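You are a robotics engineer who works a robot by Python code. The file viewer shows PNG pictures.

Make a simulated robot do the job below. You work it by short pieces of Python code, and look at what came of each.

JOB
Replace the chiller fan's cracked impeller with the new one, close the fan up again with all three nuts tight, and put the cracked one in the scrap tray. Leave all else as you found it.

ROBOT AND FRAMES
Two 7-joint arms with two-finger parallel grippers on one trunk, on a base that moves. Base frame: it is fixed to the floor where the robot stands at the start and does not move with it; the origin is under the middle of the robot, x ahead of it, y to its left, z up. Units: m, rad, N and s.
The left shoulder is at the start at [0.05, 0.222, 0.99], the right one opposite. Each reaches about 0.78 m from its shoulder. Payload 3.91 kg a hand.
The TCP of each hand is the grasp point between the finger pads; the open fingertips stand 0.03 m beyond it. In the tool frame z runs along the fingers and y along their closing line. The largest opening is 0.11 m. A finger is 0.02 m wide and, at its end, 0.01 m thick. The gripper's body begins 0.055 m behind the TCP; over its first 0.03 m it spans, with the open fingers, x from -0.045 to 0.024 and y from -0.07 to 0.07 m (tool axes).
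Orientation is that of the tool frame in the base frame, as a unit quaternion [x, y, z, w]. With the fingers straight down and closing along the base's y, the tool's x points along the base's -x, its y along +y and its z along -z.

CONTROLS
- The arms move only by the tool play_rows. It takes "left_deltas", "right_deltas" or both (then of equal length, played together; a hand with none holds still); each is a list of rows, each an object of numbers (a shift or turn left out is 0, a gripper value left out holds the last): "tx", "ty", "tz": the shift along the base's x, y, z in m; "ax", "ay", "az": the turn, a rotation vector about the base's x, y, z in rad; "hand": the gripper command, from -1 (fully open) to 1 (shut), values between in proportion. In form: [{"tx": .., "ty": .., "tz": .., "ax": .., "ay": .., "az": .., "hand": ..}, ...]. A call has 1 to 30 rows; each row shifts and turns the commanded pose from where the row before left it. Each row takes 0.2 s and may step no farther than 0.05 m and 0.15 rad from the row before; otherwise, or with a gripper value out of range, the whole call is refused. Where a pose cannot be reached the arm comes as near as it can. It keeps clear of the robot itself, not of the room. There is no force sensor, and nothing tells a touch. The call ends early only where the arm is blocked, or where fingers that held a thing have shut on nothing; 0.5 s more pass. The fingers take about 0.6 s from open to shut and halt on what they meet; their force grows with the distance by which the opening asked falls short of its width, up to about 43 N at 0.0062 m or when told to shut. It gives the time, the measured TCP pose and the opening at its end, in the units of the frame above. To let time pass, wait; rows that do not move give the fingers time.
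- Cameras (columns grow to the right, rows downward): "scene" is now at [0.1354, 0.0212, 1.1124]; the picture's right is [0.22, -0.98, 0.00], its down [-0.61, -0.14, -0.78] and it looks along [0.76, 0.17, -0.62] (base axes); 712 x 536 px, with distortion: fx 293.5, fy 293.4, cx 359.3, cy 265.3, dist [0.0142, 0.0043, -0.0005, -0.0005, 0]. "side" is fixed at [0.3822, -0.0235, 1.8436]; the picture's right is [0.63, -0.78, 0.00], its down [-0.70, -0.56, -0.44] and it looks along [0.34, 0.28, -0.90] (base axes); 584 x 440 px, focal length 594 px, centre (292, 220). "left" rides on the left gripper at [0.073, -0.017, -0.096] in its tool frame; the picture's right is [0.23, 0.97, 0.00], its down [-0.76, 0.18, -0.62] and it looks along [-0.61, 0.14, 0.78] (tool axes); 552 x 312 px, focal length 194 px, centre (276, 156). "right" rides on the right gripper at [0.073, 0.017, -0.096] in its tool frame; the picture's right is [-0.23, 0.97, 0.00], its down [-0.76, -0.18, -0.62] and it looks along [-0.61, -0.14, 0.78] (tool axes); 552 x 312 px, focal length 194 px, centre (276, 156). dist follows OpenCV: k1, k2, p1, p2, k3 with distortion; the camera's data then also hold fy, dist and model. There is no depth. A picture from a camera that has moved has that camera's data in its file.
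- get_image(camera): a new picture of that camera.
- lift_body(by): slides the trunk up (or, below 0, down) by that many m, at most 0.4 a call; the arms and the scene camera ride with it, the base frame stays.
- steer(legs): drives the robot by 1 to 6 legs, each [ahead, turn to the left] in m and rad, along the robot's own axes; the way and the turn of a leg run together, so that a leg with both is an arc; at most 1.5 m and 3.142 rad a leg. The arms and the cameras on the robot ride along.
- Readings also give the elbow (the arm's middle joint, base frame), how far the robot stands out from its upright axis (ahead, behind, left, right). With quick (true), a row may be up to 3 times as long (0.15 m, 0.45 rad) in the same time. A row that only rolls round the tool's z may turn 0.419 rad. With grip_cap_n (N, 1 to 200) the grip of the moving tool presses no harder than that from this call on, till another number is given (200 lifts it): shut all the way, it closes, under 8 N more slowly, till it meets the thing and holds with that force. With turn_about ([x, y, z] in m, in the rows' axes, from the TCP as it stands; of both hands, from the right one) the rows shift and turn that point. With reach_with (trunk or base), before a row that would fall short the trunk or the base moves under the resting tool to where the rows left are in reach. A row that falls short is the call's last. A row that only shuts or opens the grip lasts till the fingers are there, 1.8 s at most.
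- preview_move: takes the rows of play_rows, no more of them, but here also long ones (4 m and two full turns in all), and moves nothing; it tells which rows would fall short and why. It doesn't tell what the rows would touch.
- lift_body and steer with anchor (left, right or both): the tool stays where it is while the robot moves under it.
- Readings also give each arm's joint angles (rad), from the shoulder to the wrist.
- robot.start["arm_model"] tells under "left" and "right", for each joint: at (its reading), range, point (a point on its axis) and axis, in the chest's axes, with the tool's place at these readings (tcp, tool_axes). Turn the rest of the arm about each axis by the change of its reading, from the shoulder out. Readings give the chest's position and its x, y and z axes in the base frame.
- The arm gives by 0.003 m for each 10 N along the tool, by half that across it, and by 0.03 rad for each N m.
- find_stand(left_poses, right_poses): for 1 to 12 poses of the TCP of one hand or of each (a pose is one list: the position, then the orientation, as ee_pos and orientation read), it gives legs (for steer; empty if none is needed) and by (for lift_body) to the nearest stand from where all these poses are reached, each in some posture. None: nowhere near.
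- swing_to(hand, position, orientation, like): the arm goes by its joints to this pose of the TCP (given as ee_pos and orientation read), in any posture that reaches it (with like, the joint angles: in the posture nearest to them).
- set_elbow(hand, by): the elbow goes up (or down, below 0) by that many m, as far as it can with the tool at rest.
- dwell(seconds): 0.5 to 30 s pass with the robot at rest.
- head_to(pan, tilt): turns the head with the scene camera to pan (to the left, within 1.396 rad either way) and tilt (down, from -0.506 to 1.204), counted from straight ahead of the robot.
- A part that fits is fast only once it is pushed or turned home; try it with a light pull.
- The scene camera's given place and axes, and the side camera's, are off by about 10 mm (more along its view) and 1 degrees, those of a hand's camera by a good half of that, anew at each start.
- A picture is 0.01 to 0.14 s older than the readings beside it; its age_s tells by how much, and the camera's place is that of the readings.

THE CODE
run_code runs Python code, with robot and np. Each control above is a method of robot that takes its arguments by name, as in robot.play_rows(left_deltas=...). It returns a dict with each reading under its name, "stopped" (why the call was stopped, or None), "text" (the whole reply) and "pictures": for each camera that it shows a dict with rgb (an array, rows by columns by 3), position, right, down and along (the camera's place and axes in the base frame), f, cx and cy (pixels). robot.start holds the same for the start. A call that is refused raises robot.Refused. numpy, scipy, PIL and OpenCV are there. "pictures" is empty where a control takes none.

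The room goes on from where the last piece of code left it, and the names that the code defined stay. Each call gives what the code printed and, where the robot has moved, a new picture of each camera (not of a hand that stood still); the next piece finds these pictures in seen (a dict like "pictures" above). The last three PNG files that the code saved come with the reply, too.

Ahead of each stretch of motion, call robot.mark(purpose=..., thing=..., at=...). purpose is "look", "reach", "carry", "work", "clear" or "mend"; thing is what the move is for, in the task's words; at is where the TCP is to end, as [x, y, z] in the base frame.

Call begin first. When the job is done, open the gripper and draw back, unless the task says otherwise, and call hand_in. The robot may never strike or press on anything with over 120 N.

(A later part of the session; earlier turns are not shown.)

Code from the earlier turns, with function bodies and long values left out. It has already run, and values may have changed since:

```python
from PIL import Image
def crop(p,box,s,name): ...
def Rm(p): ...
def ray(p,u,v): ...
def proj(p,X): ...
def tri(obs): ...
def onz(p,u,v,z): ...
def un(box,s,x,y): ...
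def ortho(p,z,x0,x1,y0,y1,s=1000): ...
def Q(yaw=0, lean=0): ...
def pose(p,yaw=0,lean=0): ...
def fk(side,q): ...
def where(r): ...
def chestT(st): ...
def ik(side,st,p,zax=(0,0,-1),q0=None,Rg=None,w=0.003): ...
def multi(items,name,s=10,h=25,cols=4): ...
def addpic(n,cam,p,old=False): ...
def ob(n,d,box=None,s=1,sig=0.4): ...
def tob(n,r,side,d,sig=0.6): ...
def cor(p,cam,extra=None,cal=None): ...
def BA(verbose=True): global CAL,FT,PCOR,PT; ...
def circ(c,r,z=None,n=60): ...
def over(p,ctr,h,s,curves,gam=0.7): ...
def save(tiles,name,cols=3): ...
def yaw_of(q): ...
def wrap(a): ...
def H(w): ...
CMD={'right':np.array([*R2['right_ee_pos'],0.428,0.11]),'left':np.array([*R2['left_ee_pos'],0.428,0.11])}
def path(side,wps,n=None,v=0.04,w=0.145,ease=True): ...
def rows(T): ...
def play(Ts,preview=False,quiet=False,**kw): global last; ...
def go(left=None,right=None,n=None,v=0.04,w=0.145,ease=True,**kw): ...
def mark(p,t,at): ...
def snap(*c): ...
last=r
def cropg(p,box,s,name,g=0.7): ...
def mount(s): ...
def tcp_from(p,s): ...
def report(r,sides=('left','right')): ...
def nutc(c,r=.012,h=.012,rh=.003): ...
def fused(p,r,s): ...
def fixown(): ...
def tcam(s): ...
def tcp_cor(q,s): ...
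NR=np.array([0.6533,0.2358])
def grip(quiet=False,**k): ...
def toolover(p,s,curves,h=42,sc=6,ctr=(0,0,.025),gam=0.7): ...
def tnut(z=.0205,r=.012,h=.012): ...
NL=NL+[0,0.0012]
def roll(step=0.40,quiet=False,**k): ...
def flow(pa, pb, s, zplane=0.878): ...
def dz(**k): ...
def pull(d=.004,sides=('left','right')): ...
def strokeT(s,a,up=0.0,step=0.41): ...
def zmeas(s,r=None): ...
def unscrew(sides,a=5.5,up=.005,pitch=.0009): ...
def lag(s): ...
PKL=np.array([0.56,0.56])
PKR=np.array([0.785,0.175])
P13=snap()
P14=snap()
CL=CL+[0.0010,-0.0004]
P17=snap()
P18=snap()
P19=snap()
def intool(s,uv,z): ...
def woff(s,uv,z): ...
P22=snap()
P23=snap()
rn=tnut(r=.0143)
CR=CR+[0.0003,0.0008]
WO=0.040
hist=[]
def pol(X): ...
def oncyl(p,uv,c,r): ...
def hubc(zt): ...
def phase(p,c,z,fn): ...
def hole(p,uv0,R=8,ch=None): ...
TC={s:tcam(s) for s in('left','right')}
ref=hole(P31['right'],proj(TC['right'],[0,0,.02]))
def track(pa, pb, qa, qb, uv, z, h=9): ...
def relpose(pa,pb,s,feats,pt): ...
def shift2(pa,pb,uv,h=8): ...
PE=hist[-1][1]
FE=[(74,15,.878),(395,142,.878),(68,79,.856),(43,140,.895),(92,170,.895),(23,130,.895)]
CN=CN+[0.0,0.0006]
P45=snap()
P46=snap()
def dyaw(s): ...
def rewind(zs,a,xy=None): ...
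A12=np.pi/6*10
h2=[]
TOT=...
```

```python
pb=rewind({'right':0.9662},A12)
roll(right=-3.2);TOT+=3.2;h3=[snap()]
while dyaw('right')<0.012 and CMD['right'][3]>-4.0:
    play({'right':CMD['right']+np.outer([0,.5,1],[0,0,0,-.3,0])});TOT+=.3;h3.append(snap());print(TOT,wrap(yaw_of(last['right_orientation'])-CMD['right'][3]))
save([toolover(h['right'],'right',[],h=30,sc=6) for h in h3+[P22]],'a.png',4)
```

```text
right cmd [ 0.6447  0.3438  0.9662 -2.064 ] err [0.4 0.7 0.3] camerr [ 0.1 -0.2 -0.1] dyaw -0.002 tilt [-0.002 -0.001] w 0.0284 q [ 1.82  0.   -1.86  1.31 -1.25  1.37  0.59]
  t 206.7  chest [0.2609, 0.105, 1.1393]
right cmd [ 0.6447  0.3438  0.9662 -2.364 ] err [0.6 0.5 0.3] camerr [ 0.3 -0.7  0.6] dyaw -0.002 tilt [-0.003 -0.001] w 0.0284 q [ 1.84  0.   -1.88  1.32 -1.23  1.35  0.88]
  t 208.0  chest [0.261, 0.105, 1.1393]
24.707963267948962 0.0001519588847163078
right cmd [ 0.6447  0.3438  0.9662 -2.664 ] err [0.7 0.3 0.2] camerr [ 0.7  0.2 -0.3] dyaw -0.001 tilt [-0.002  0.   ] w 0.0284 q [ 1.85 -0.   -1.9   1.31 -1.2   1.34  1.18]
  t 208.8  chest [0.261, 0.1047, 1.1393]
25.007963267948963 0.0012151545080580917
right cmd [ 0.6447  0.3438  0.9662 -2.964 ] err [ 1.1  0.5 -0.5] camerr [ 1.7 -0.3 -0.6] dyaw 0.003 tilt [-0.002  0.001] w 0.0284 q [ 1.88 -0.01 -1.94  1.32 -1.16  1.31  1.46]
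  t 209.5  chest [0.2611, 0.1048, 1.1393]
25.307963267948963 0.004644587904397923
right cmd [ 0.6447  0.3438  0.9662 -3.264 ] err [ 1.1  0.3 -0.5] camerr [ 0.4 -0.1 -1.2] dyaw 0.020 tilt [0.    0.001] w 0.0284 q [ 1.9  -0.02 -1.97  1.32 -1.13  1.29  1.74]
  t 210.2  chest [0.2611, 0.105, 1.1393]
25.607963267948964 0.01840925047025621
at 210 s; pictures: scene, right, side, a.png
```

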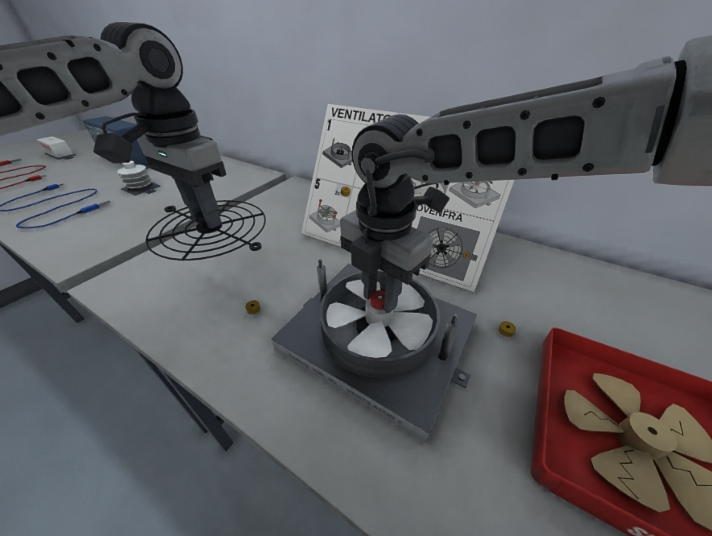

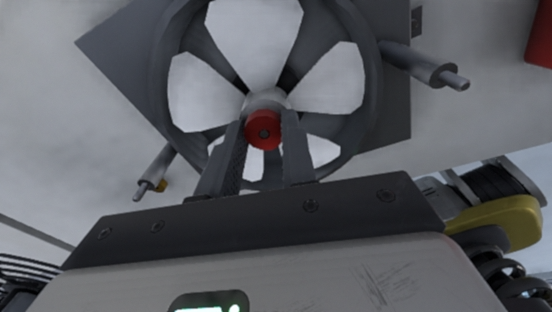

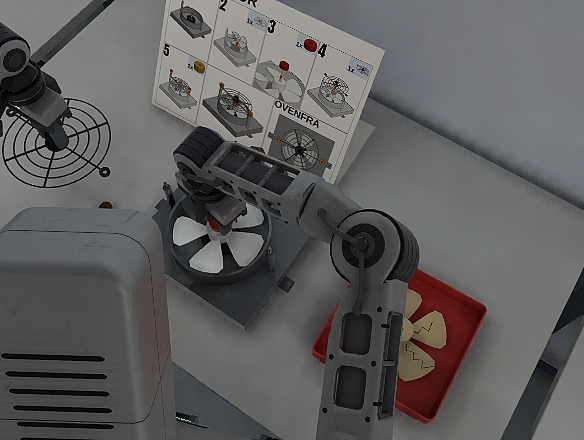

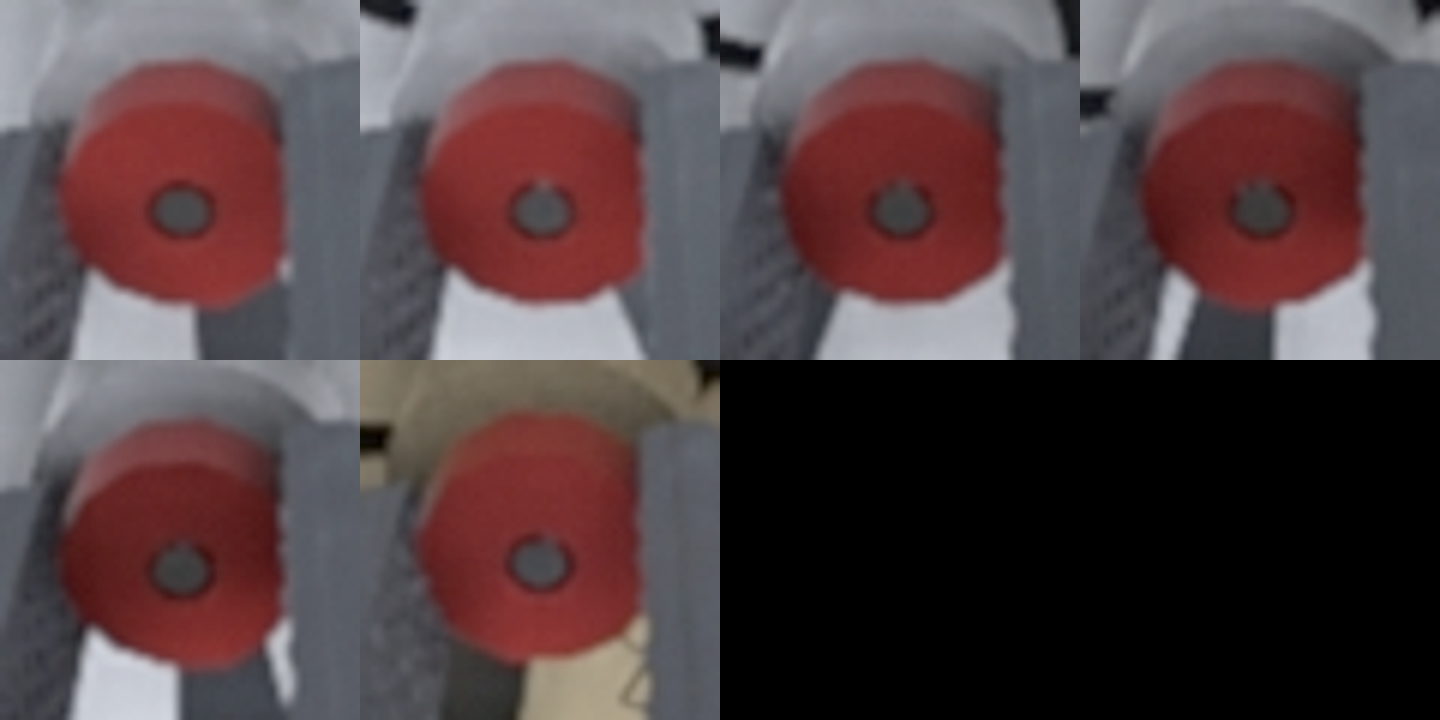

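```python
play({'right':CMD['right']+np.outer([0,.5,1],[0,0,0,-.12,0])});TOT+=.12;h3.append(snap());print(TOT,wrap(yaw_of(last['right_orientation'])-CMD['right'][3]))
save([toolover(h['right'],'right',[],h=26,sc=9) for h in h3[-3:]],'a.png',3)
```

```text
right cmd [ 0.6447  0.3438  0.9662 -3.384 ] err [ 0.9  0.3 -0.5] camerr [ 1.6 -0.1 -0.6] dyaw 0.020 tilt [-0.003 -0.001] w 0.0287 q [ 1.91 -0.02 -1.98  1.32 -1.12  1.28  1.85]
  t 210.8  chest [0.2613, 0.1053, 1.1393]
25.727963267948965 0.021990491590178962
at 211 s; pictures: scene, right, side, a.png
```

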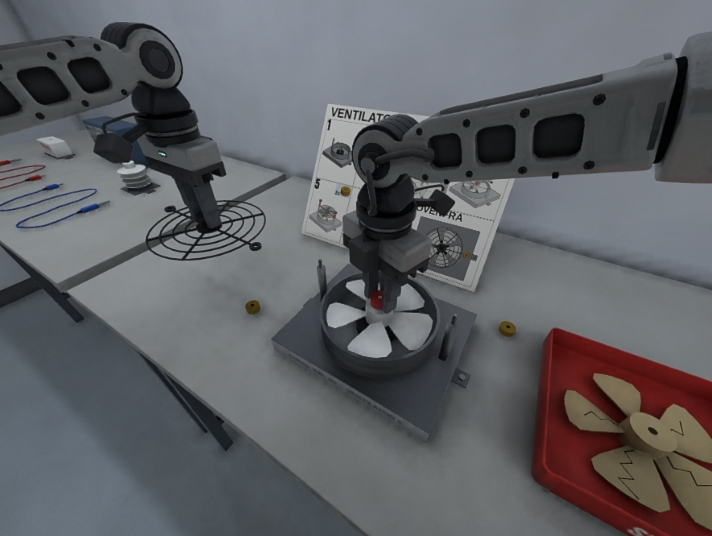

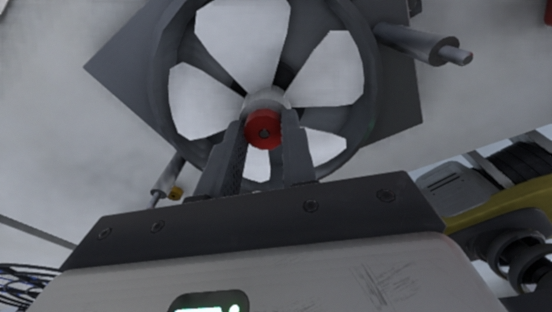

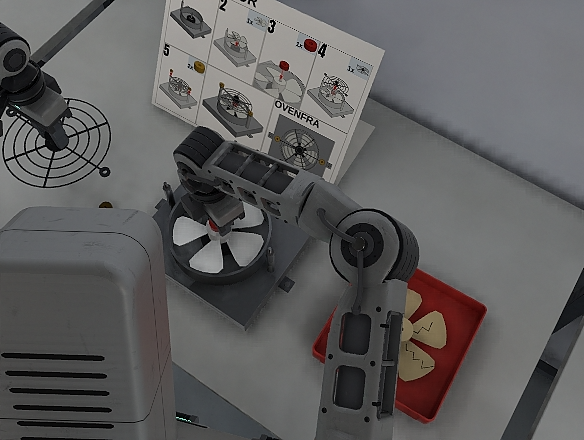

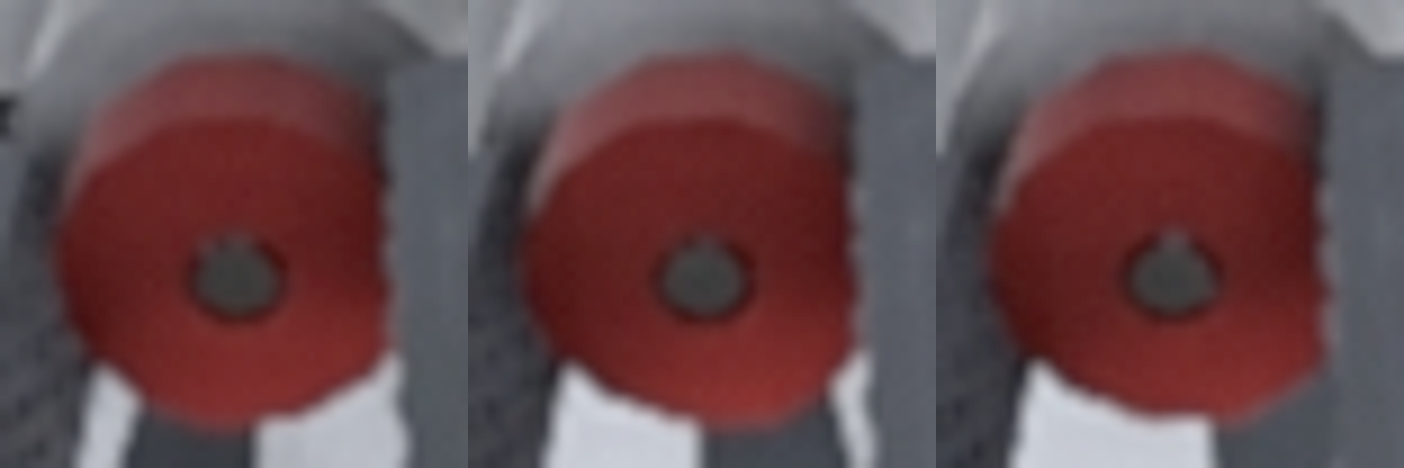

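```python
mark('clear','red hub nut',[*CR,1.0])
grip(right=.044,quiet=True)
P47=snap()
y0=CMD['right'][3]
mark('reach','right guard nut',[*PKR,0.883])
wr=[[*CR,1.0,y0+.35,.044],[0.665,0.32,1.03,y0+1.1,.044],[0.755,0.20,1.02,-0.3,.042],[*PKR,0.96,0.7,.042],[*PKR,0.908,0.8,.042]]
go(right=wr,preview=True)
go(right=wr,v=0.03)
P48=snap()
mark('carry','fan guard',[*CL,0.994])
go(left=[[0.635,0.39,1.032,0.086,0],[*CL,1.026,0.086,0],[*CL,1.016,0.086,0]],v=0.03)
P49=snap()
Image.fromarray(flow(P18['left'],P49['left'],0)[:220,80:500]).resize((1470,770),Image.BICUBIC).point(lambda x:255*(x/255)**.6).save('a.png')
F18=[(465,68,.86),(138,132,.86),(96,128,.888),(169,137,.878),(404,201,.856),(190,174,.856),(133,80,.955),(425,8,.878)]
print(relpose(P18['left'],P49['left'],'left',F18,[0,0,.037]))
Image.fromarray(flow(P19['scene'],P48['scene'],0)[245:385,300:470]).resize((1190,980),Image.BICUBIC).point(lambda x:255*(x/255)**.8).save('b.png')
```

```text
34 rows: every row is in reach
right cmd [0.785 0.175 0.908 0.8  ] err [-1.5  1.6  0.9] camerr [-1.6  2.3  1.1] dyaw -0.001 tilt [-0.002  0.001] w 0.0434 q [ 1.61  0.56 -1.76  1.46 -1.52  1.41 -2.62]
  t 220.0  chest [0.2599, 0.1054, 1.1372]
left cmd [0.6452 0.3442 1.016  0.086 ] err [ 1.1  1.4 -2. ] camerr [ 1.5  0.3 -1.3] dyaw 0.006 tilt [-0.001  0.001] w 0.0264 q [ 1.76  0.39 -1.61  1.59  1.75 -1.6   0.86]
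  t 223.4  chest [0.2612, 0.1058, 1.1404]
match [np.float64(0.1), np.float64(1.13), np.float64(0.11), np.float64(0.39), np.float64(0.19), np.float64(0.33), np.float64(0.29), np.float64(0.17)]
rms px 0.5268046648591582
(array([ 0.0015,  0.0009, -0.0028]), array([0.0038, 0.004 , 0.0002]))
at 223 s; pictures: scene, right, left, side, a.png, b.png
```

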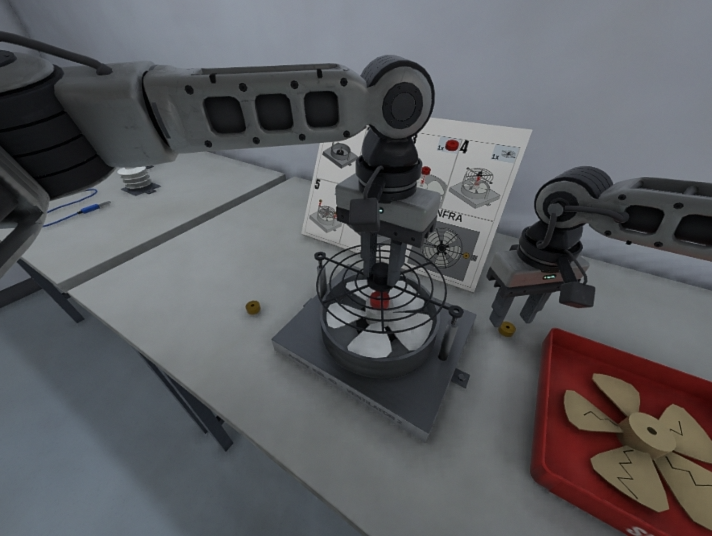

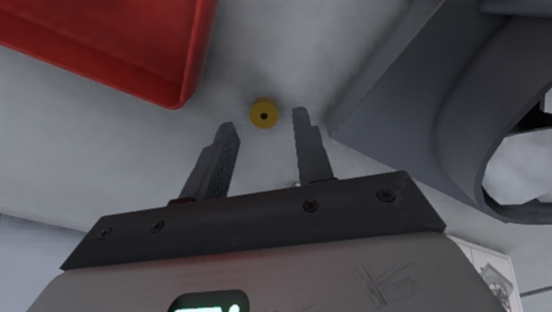

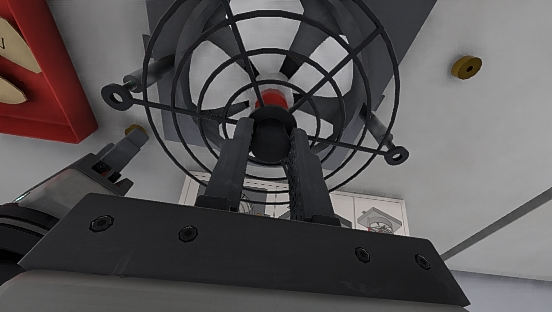

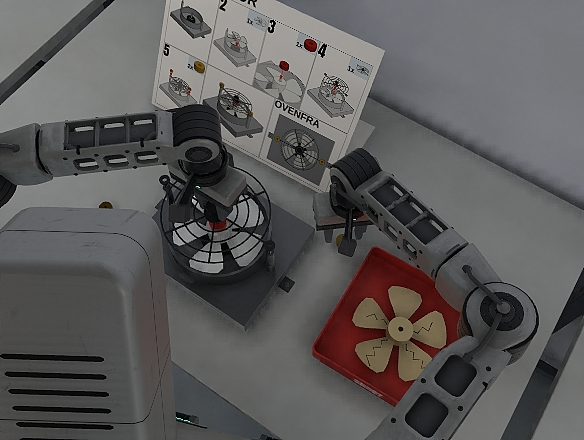

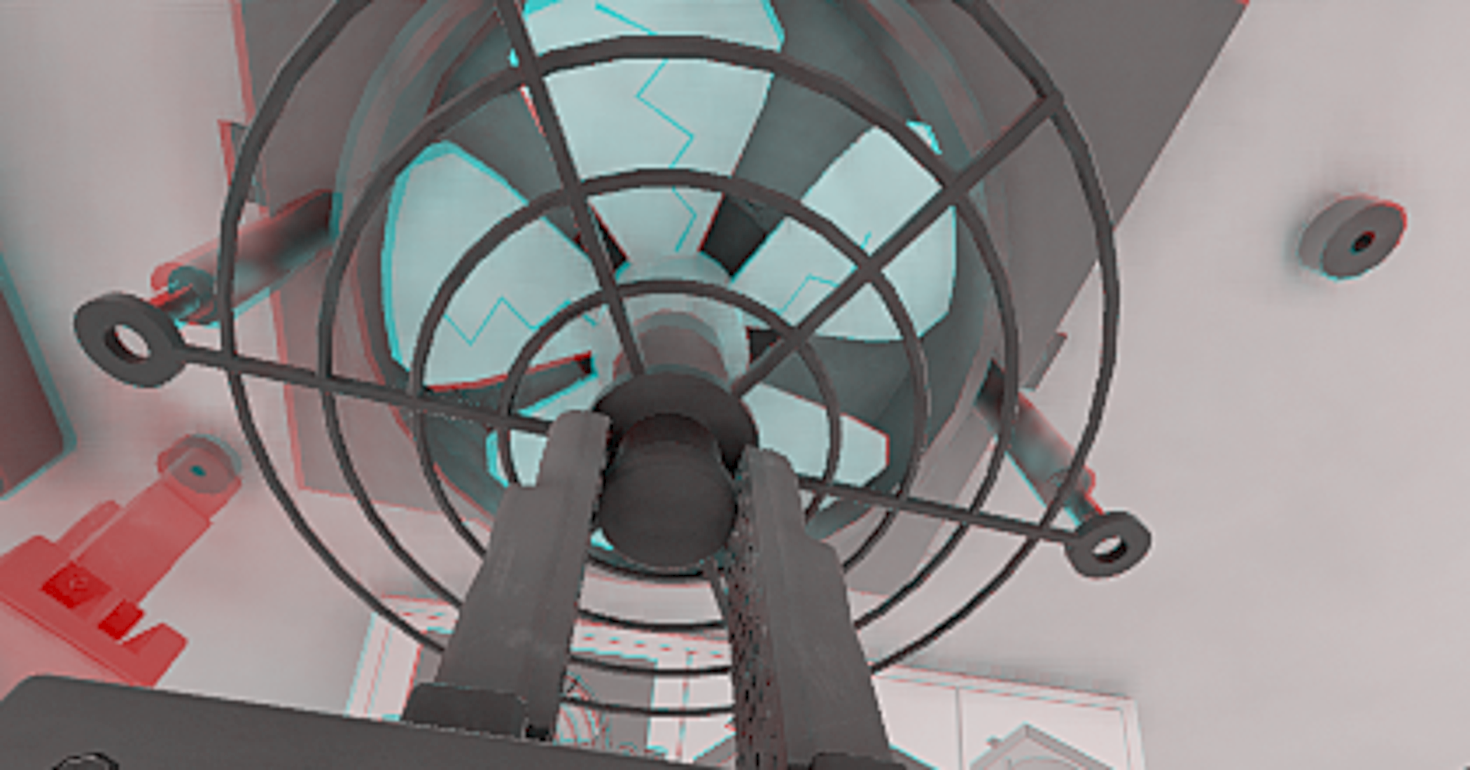

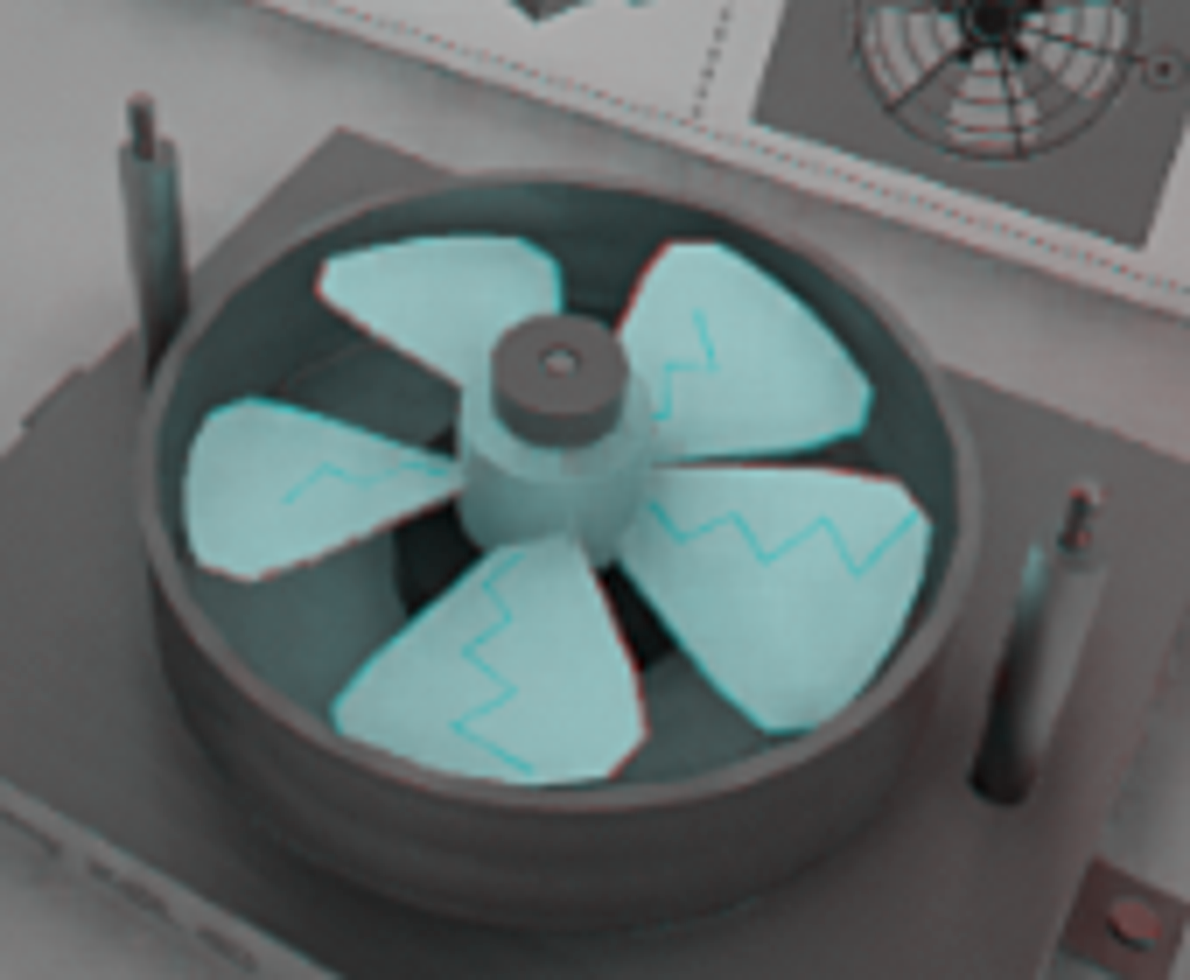

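```python
F18=[(465,68,.86),(96,128,.888),(404,201,.856),(425,8,.878),(80,138,.888),(470,240,.85),(60,30,.888)]
print(relpose(P18['left'],P49['left'],'left',F18,[0,0,.037]))
print(relpose(P18['left'],P17['left'],'left',F18,[0,0,.037]))
def tstud(z):
    return [np.vstack([circ([0,sg*.107,z-.9555],.007,n=24) for sg in(-1,1)]),np.vstack([circ([0,sg*.107,z-.971],.0025,n=12) for sg in(-1,1)]),np.vstack([circ([0,sg*.107,.035],r_,n=24) for sg in(-1,1) for r_ in(.004,.009)])]
save([toolover(Pp['left'],'left',tstud(z),h=30,sc=7,ctr=(0,sg*.107,.045),gam=.6) for sg in(-1,1) for Pp,z in((P17,.9945),(P18,1.0168),(P49,1.0142))],'a.png',3)
```

```text
match [np.float64(0.1), np.float64(0.11), np.float64(0.19), np.float64(0.17), np.float64(0.16), np.float64(0.05), np.float64(0.1)]
rms px 0.2086585078678651
(array([ 0.0013,  0.0007, -0.0028]), array([ 0.0043,  0.0042, -0.0004]))
match [np.float64(0.18), np.float64(0.08), np.float64(0.22), np.float64(0.09), np.float64(0.06), np.float64(0.05), np.float64(0.13)]
rms px 0.6928337276916784
(array([ 0.    , -0.0011, -0.0204]), array([-0.0009,  0.0042,  0.0004]))
at 223 s; pictures: a.png
```

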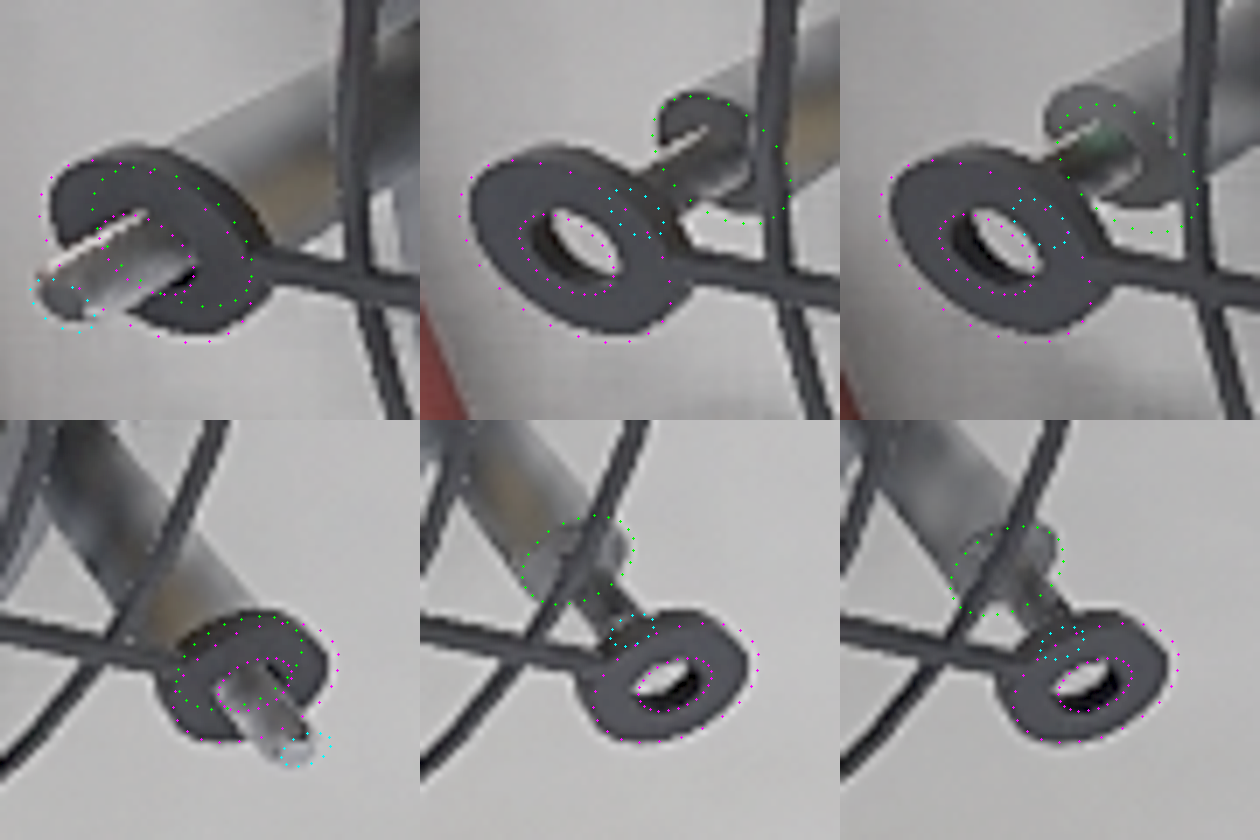

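```python
CG=CL+[-0.0011,-0.0012]
go(left=[[*CG,1.0135,0.086,0]],n=2)
P50=snap();d,rv=relpose(P18['left'],P50['left'],'left',F18,[0,0,.037]);print(d,rv)
e=d[:2]-[0,-0.0006];print('offset',e)
if np.linalg.norm(e)<0.0012 and abs(rv[2])<0.006:
    CG=CG-0.5*e
    go(left=[[*CG,1.012,0.086,0],[*CG,1.005,0.086,0]],v=0.003)
P51=snap();print(relpose(P18['left'],P51['left'],'left',F18,[0,0,.037]))
save([toolover(Pp['left'],'left',tstud(z),h=30,sc=7,ctr=(0,sg*.107,.045),gam=.6) for sg in(-1,1) for Pp,z in((P17,.9945),(P50,1.0168+d[2]),(P51,zmeas('left')))],'a.png',3)
```

```text
left cmd [0.6441 0.343  1.0135 0.086 ] err [2.1 0.6 0. ] camerr [ 2.3 -1.7  0.3] dyaw 0.005 tilt [-0.001  0.003] w 0.0264 q [ 1.76  0.39 -1.61  1.6   1.75 -1.6   0.87]
  t 224.2  chest [0.2612, 0.1057, 1.1404]
match [np.float64(0.08), np.float64(0.12), np.float64(0.18), np.float64(0.07), np.float64(0.2), np.float64(0.06), np.float64(0.1)]
rms px 0.4149592921624329
[ 0.0007 -0.0014 -0.0035] [ 0.0052  0.0041 -0.0003]
offset [ 0.0007 -0.0008]
left cmd [0.6438 0.3434 1.005  0.086 ] err [ 1.1 -0.1  1.3] camerr [0.3 1.  0.4] dyaw 0.009 tilt [-0.002  0.002] w 0.0264 q [ 1.75  0.4  -1.62  1.61  1.73 -1.59  0.87]
  t 225.3  chest [0.2612, 0.1057, 1.1404]
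match [np.float64(0.12), np.float64(0.12), np.float64(0.18), np.float64(0.1), np.float64(0.15), np.float64(0.06), np.float64(0.11)]
rms px 0.3522017391496916
(array([-0.0004, -0.0013, -0.0104]), array([0.0051, 0.0057, 0.0016]))
at 225 s; pictures: scene, left, side, a.png
```

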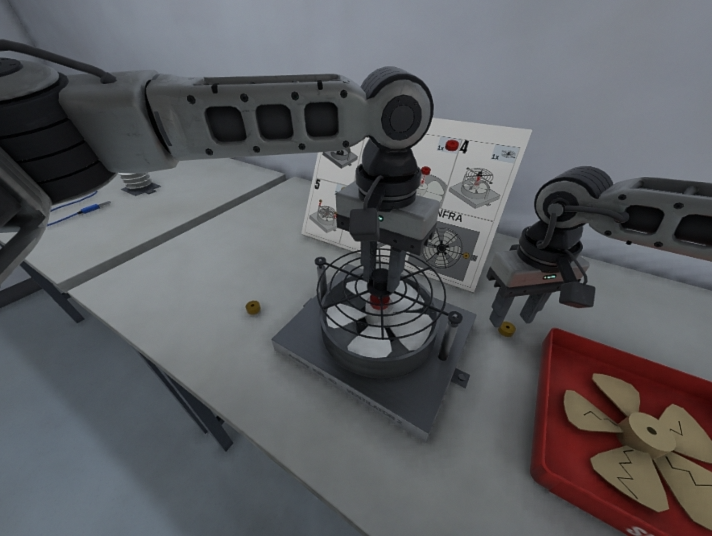

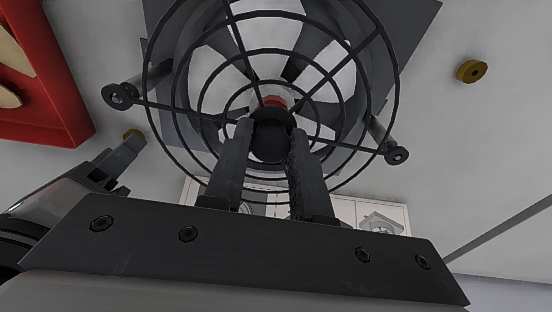

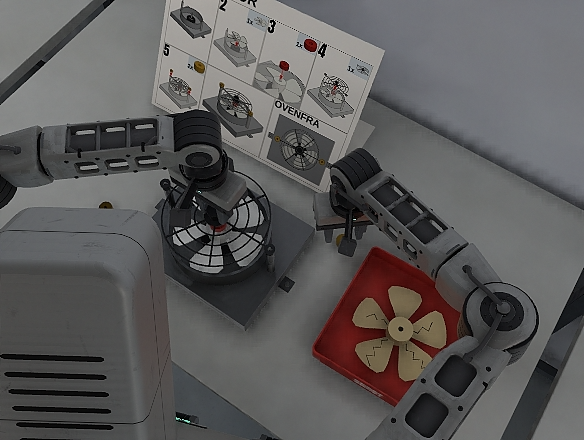

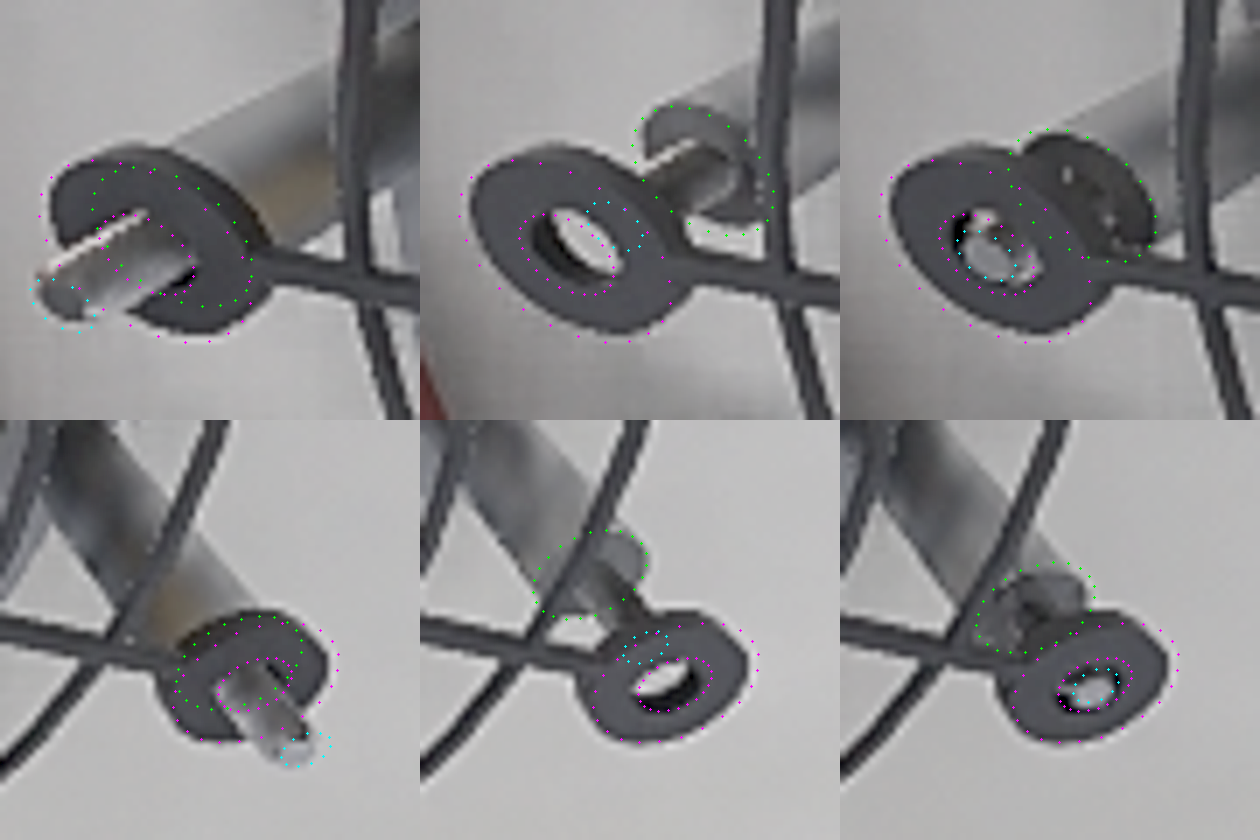

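```python
CG2=CG+[0.0005,0.0003]
go(left=[[*CG2,0.992,0.086,0]],v=0.004)
P52=snap()
save([toolover(Pp['left'],'left',[],h=30,sc=7,ctr=(0,sg*.107,.035),gam=.6) for sg in(-1,1) for Pp in(P17,P52)],'a.png',2)
Image.fromarray(flow(P17['left'],P52['left'],0)[:220,80:500]).resize((1470,770),Image.BICUBIC).point(lambda x:255*(x/255)**.6).save('b.png')
```

```text
left cmd [0.6443 0.3437 0.992  0.086 ] err [ 0.4 -0.9  3.1] camerr [-0.8 -1.9  2.5] dyaw 0.008 tilt [ 0.002 -0.002] w 0.0264 q [ 1.73  0.4  -1.63  1.62  1.71 -1.56  0.88]
  t 226.5  chest [0.2611, 0.1058, 1.1405]
at 227 s; pictures: scene, left, side, a.png, b.png
```

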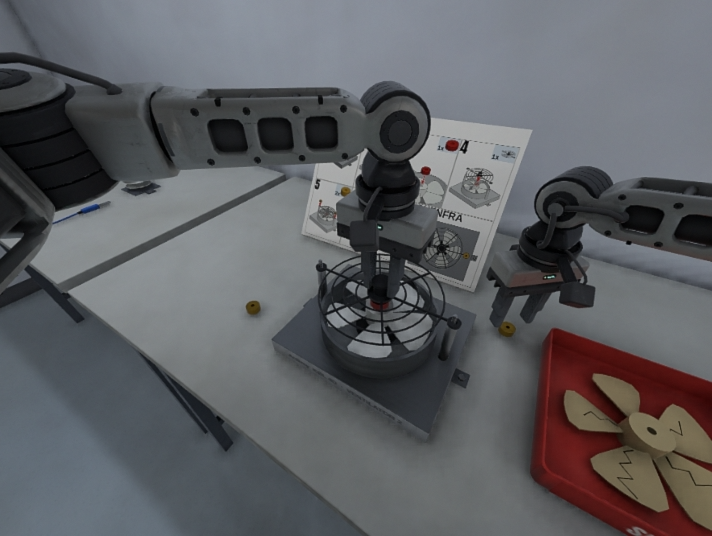

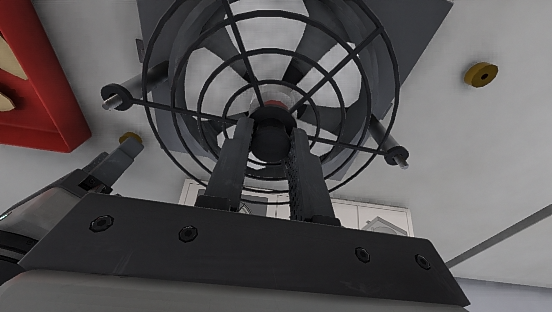

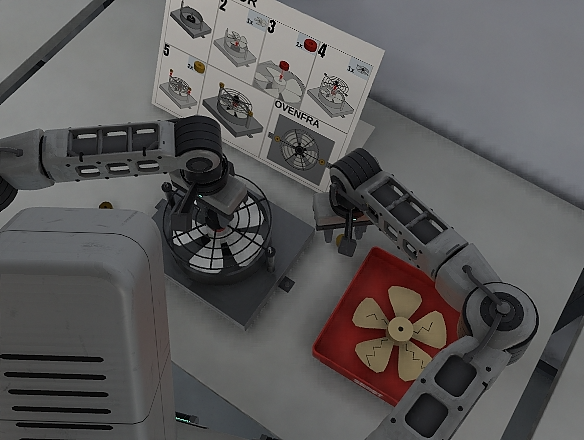

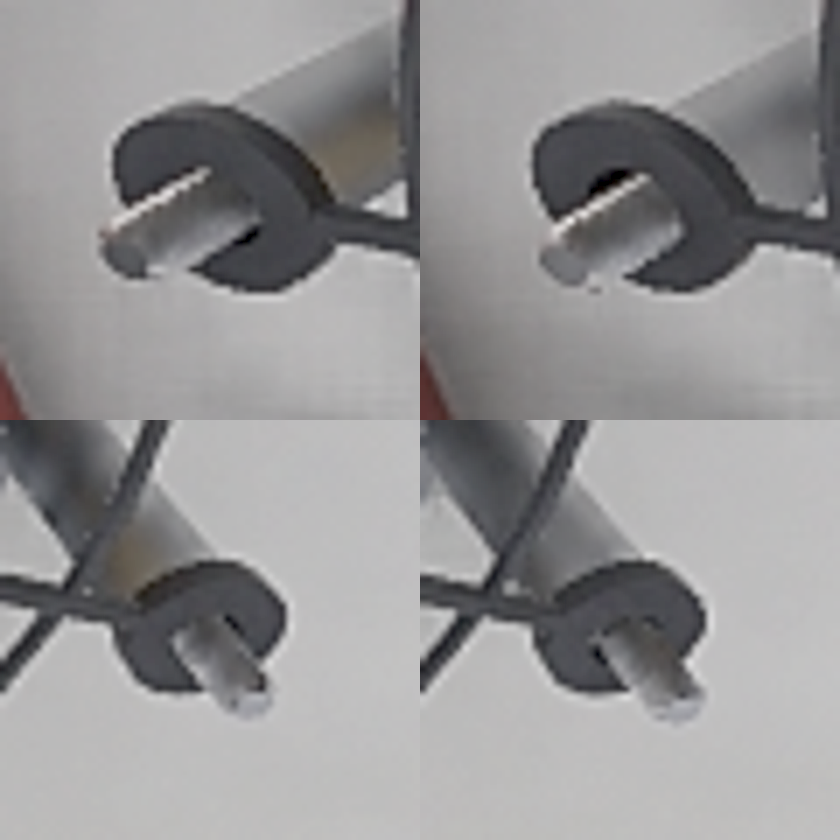

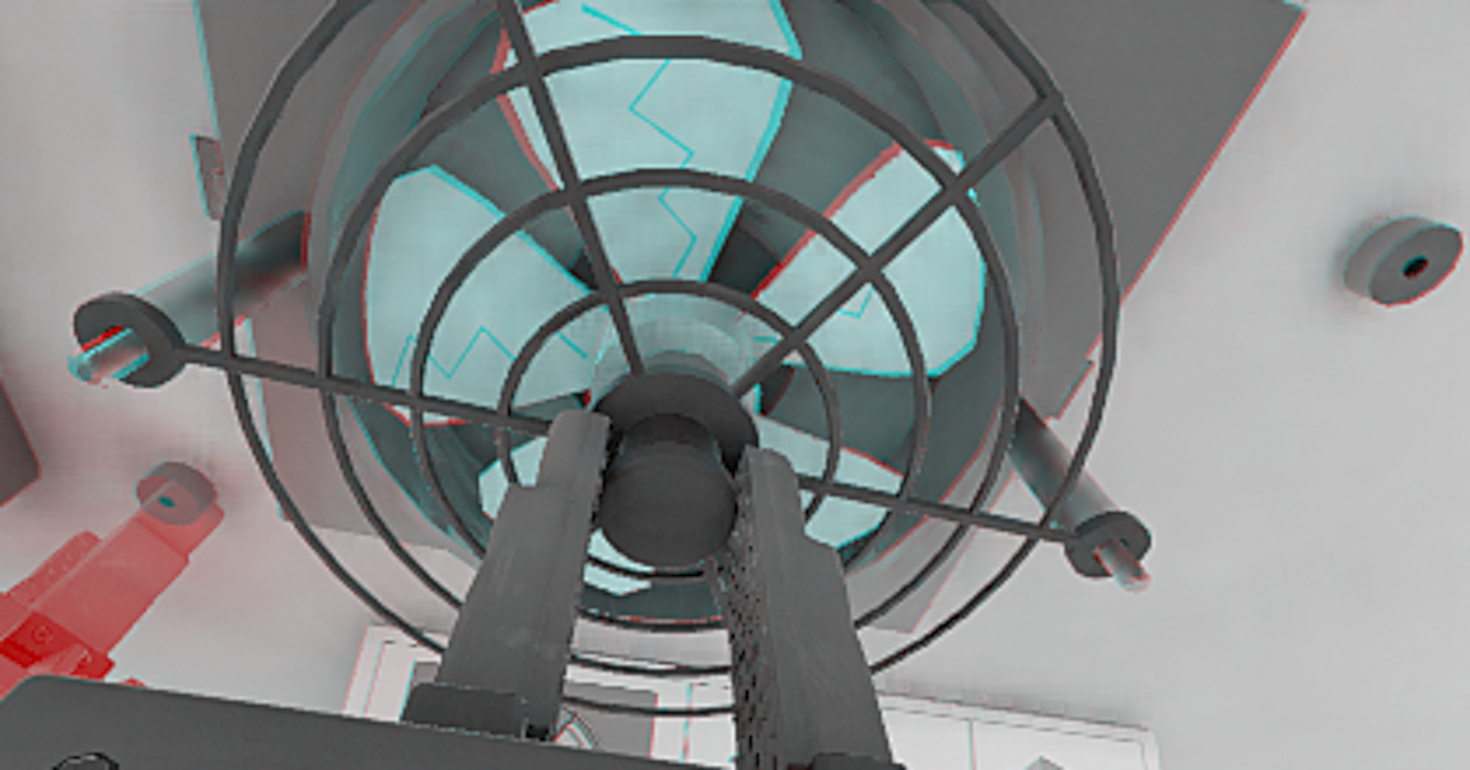

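```python
mark('clear','fan guard',[*CG2,1.03])
go(left=[[*CG2,0.9945,0.086,.042]],n=2,quiet=True)
mark('reach','left guard nut',[*PKL,0.883])
wl=[[*CG2,1.018,0.086,.042],[0.635,0.37,1.04,0.25,.042],[0.575,0.52,1.03,0.75,.042],[*PKL,0.95,1.08,.042],[*PKL,0.908,1.1,.042]]
go(left=wl,v=0.03)
P53=snap();OO={}
for s in('left','right'):
    zt=zmeas(s)-0.8625;uv=hole(P53[s],proj(TC[s],[0,0,zt]),R=6,ch=0);OO[s]=woff(s,uv,zt);print(s,zt,uv,OO[s])
    u_=hole(P14[s],proj(TC[s],[0,0,.0205]),R=6.5,ch=0);print(' at release',woff(s,u_,.0205))
save([toolover(P53[s],s,tnut(.0455),h=30,sc=8,ctr=(0,0,.05)) for s in('left','right')],'a.png')
Image.fromarray(flow(P13['scene'],P53['scene'],0)[245:385,300:470]).resize((1190,980),Image.BICUBIC).point(lambda x:255*(x/255)**.8).save('b.png')
```

```text
left cmd [0.56  0.56  0.908 1.1  ] err [-0.6 -0.8 -0.5] camerr [-0.8 -1.  -1.1] dyaw 0.002 tilt [-0.001  0.002] w 0.0416 q [ 1.62  0.98 -1.77  1.69  1.58 -1.41  1.38]
  t 230.9  chest [0.26, 0.1051, 1.1393]
left 0.04470438125627452 [270.6052 124.4498] [0.0004 0.0002]
 at release [0.0003 0.001 ]
right 0.047296207398086376 [263.6341 115.6131] [ 0.001  -0.0009]
 at release [0.0008 0.0003]
at 231 s; pictures: scene, left, side, a.png, b.png
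```

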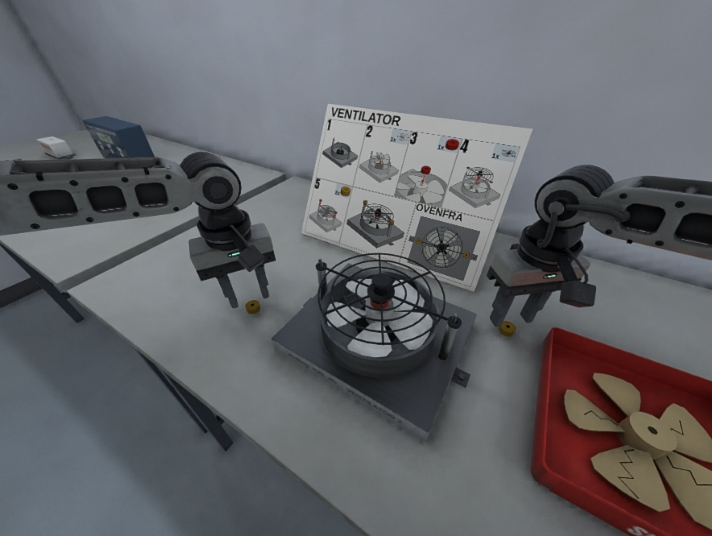

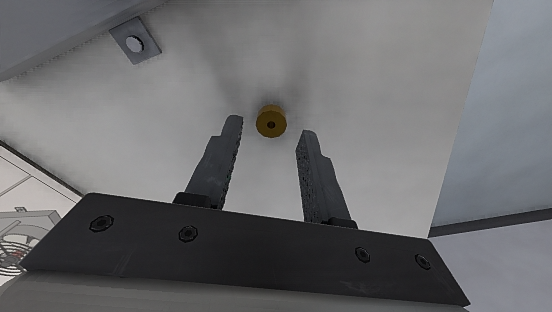

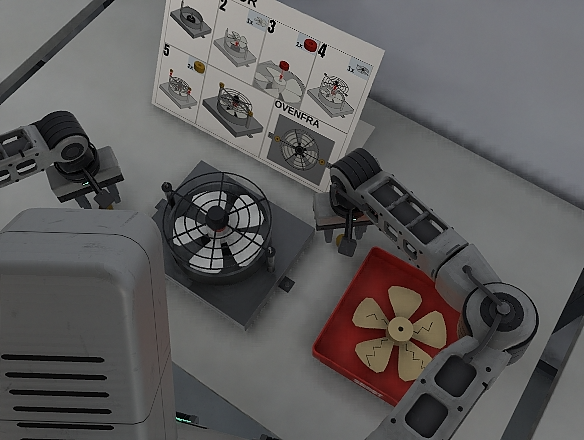

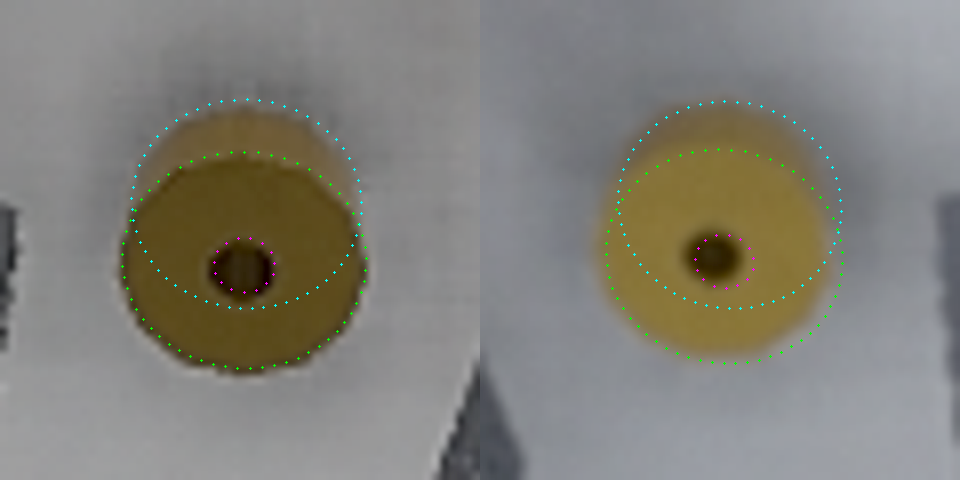

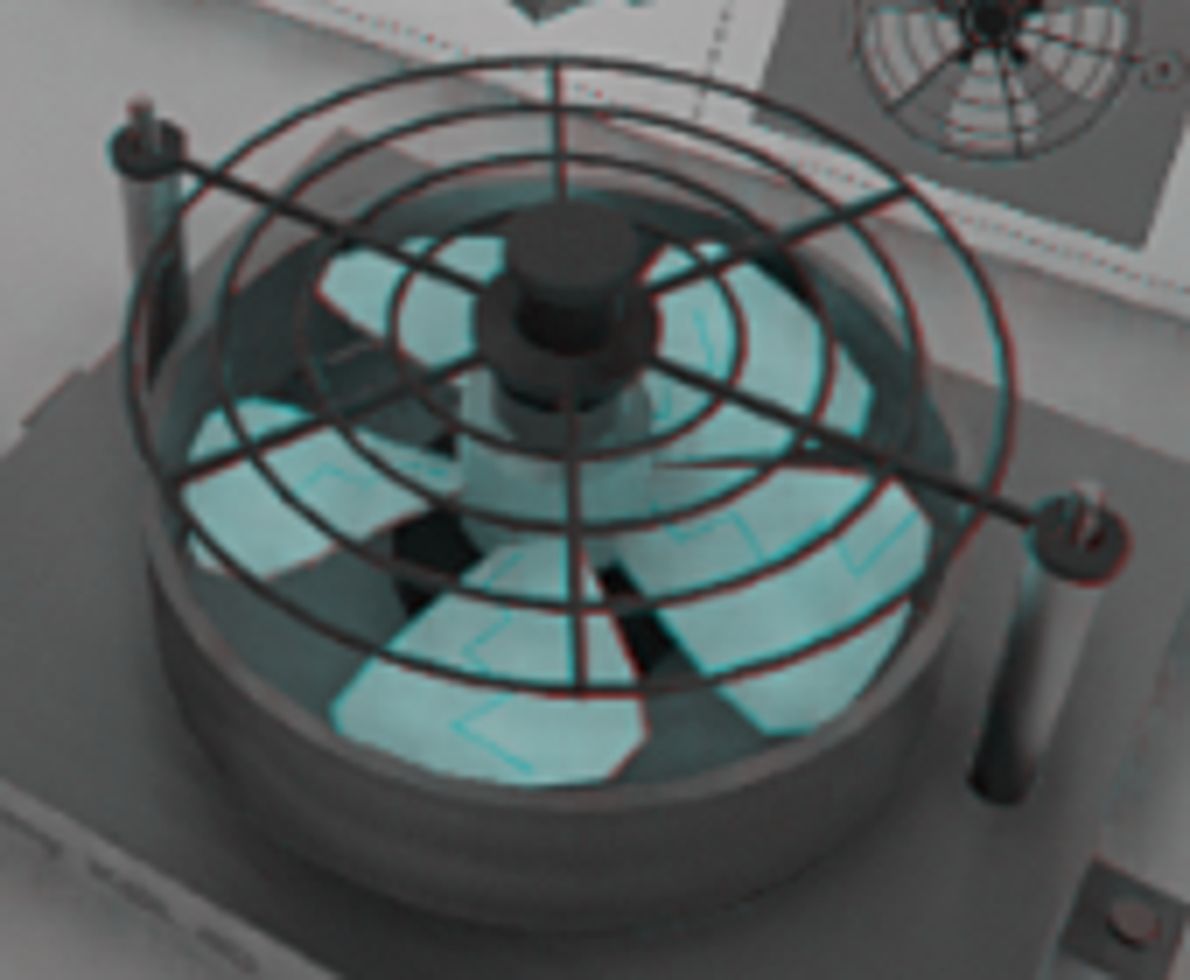

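```python
pl=PKL+OO['left'];pr=PKR+OO['right']
mark('reach','guard nuts',[*pr,0.883])
go(left=[[*pl,0.8835,1.1,.042]],right=[[*pr,0.883,0.8,.042]],v=0.012,quiet=True)
grip(left=0,right=0)
assert all(.02<last[s+'_width']<.027 for s in('left','right'))
mark('carry','guard nuts',[*NR,0.997])
wl=[[*pl,0.94,1.15,0],[0.585,0.53,1.025,1.7,0],[0.628,0.462,1.04,2.2,0],[*NL,1.031,2.3,0]]
wr=[[*pr,0.94,0.82,0],[0.75,0.19,1.025,1.1,0],[0.665,0.23,1.04,1.35,0],[*NR,1.031,1.4,0]]
go(left=wl,right=wr,v=0.028)
P54=snap();GO={}
for s in('left','right'):
    uv=hole(P54[s],proj(TC[s],[0,0,.0205]),R=6.5,ch=0);GO[s]=woff(s,uv,.0205);print(s,uv,intool(s,uv,.0205),GO[s])
def studc(z): return [circ([0,0,z-.971],.0025,n=12),circ([0,0,z-.9595],.0085,n=30),circ([0,0,z-.878],.006,n=24)]
save([toolover(P54[s],s,tnut()+studc(zmeas(s)),h=42,sc=8,ctr=(0,0,.06),gam=.6) for s in('left','right')],'a.png')
```

```text
left cmd [0.5604 0.5602 0.8835 1.1   ] err [ 0.3  0.6 -1.1] camerr [ 0.3 -0.8 -0.5] dyaw 0.000 tilt [-0.001  0.003] w 0.0231 q [ 1.59  0.96 -1.81  1.67  1.56 -1.34  1.38]
right cmd [0.786  0.1741 0.883  0.8   ] err [-1.2 -1.7  0.8] camerr [-0.3 -0.9  1.4] dyaw -0.000 tilt [-0.    -0.001] w 0.0222 q [ 1.56  0.56 -1.78  1.44 -1.55  1.36 -2.63]
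  t 232.7  chest [0.2607, 0.1047, 1.1394]
left cmd [0.6348 0.4519 1.031  2.3   ] err [-0.3 -0.3 -0.9] camerr [-0.3  1.7 -1. ] dyaw 0.008 tilt [-0.002  0.001] w 0.0231 q [ 1.86  0.61 -1.72  1.55  1.8  -1.6   2.8 ]
right cmd [0.6533 0.2358 1.031  1.4   ] err [1.1 1.7 1.1] camerr [0.7 2.2 1.6] dyaw -0.002 tilt [0.001 0.001] w 0.0222 q [ 1.81  0.39 -1.59  1.71 -1.34  1.61 -2.79]
  t 236.1  chest [0.2608, 0.1047, 1.1389]
left [269.9171 140.9068] [ 0.0005 -0.0004  0.0205] [ 0.0006 -0.0001]
right [263.6411 132.9869] [-0.0003  0.0001  0.0205] [-0.      0.0003]
at 236 s; pictures: scene, right, left, side, a.png
```

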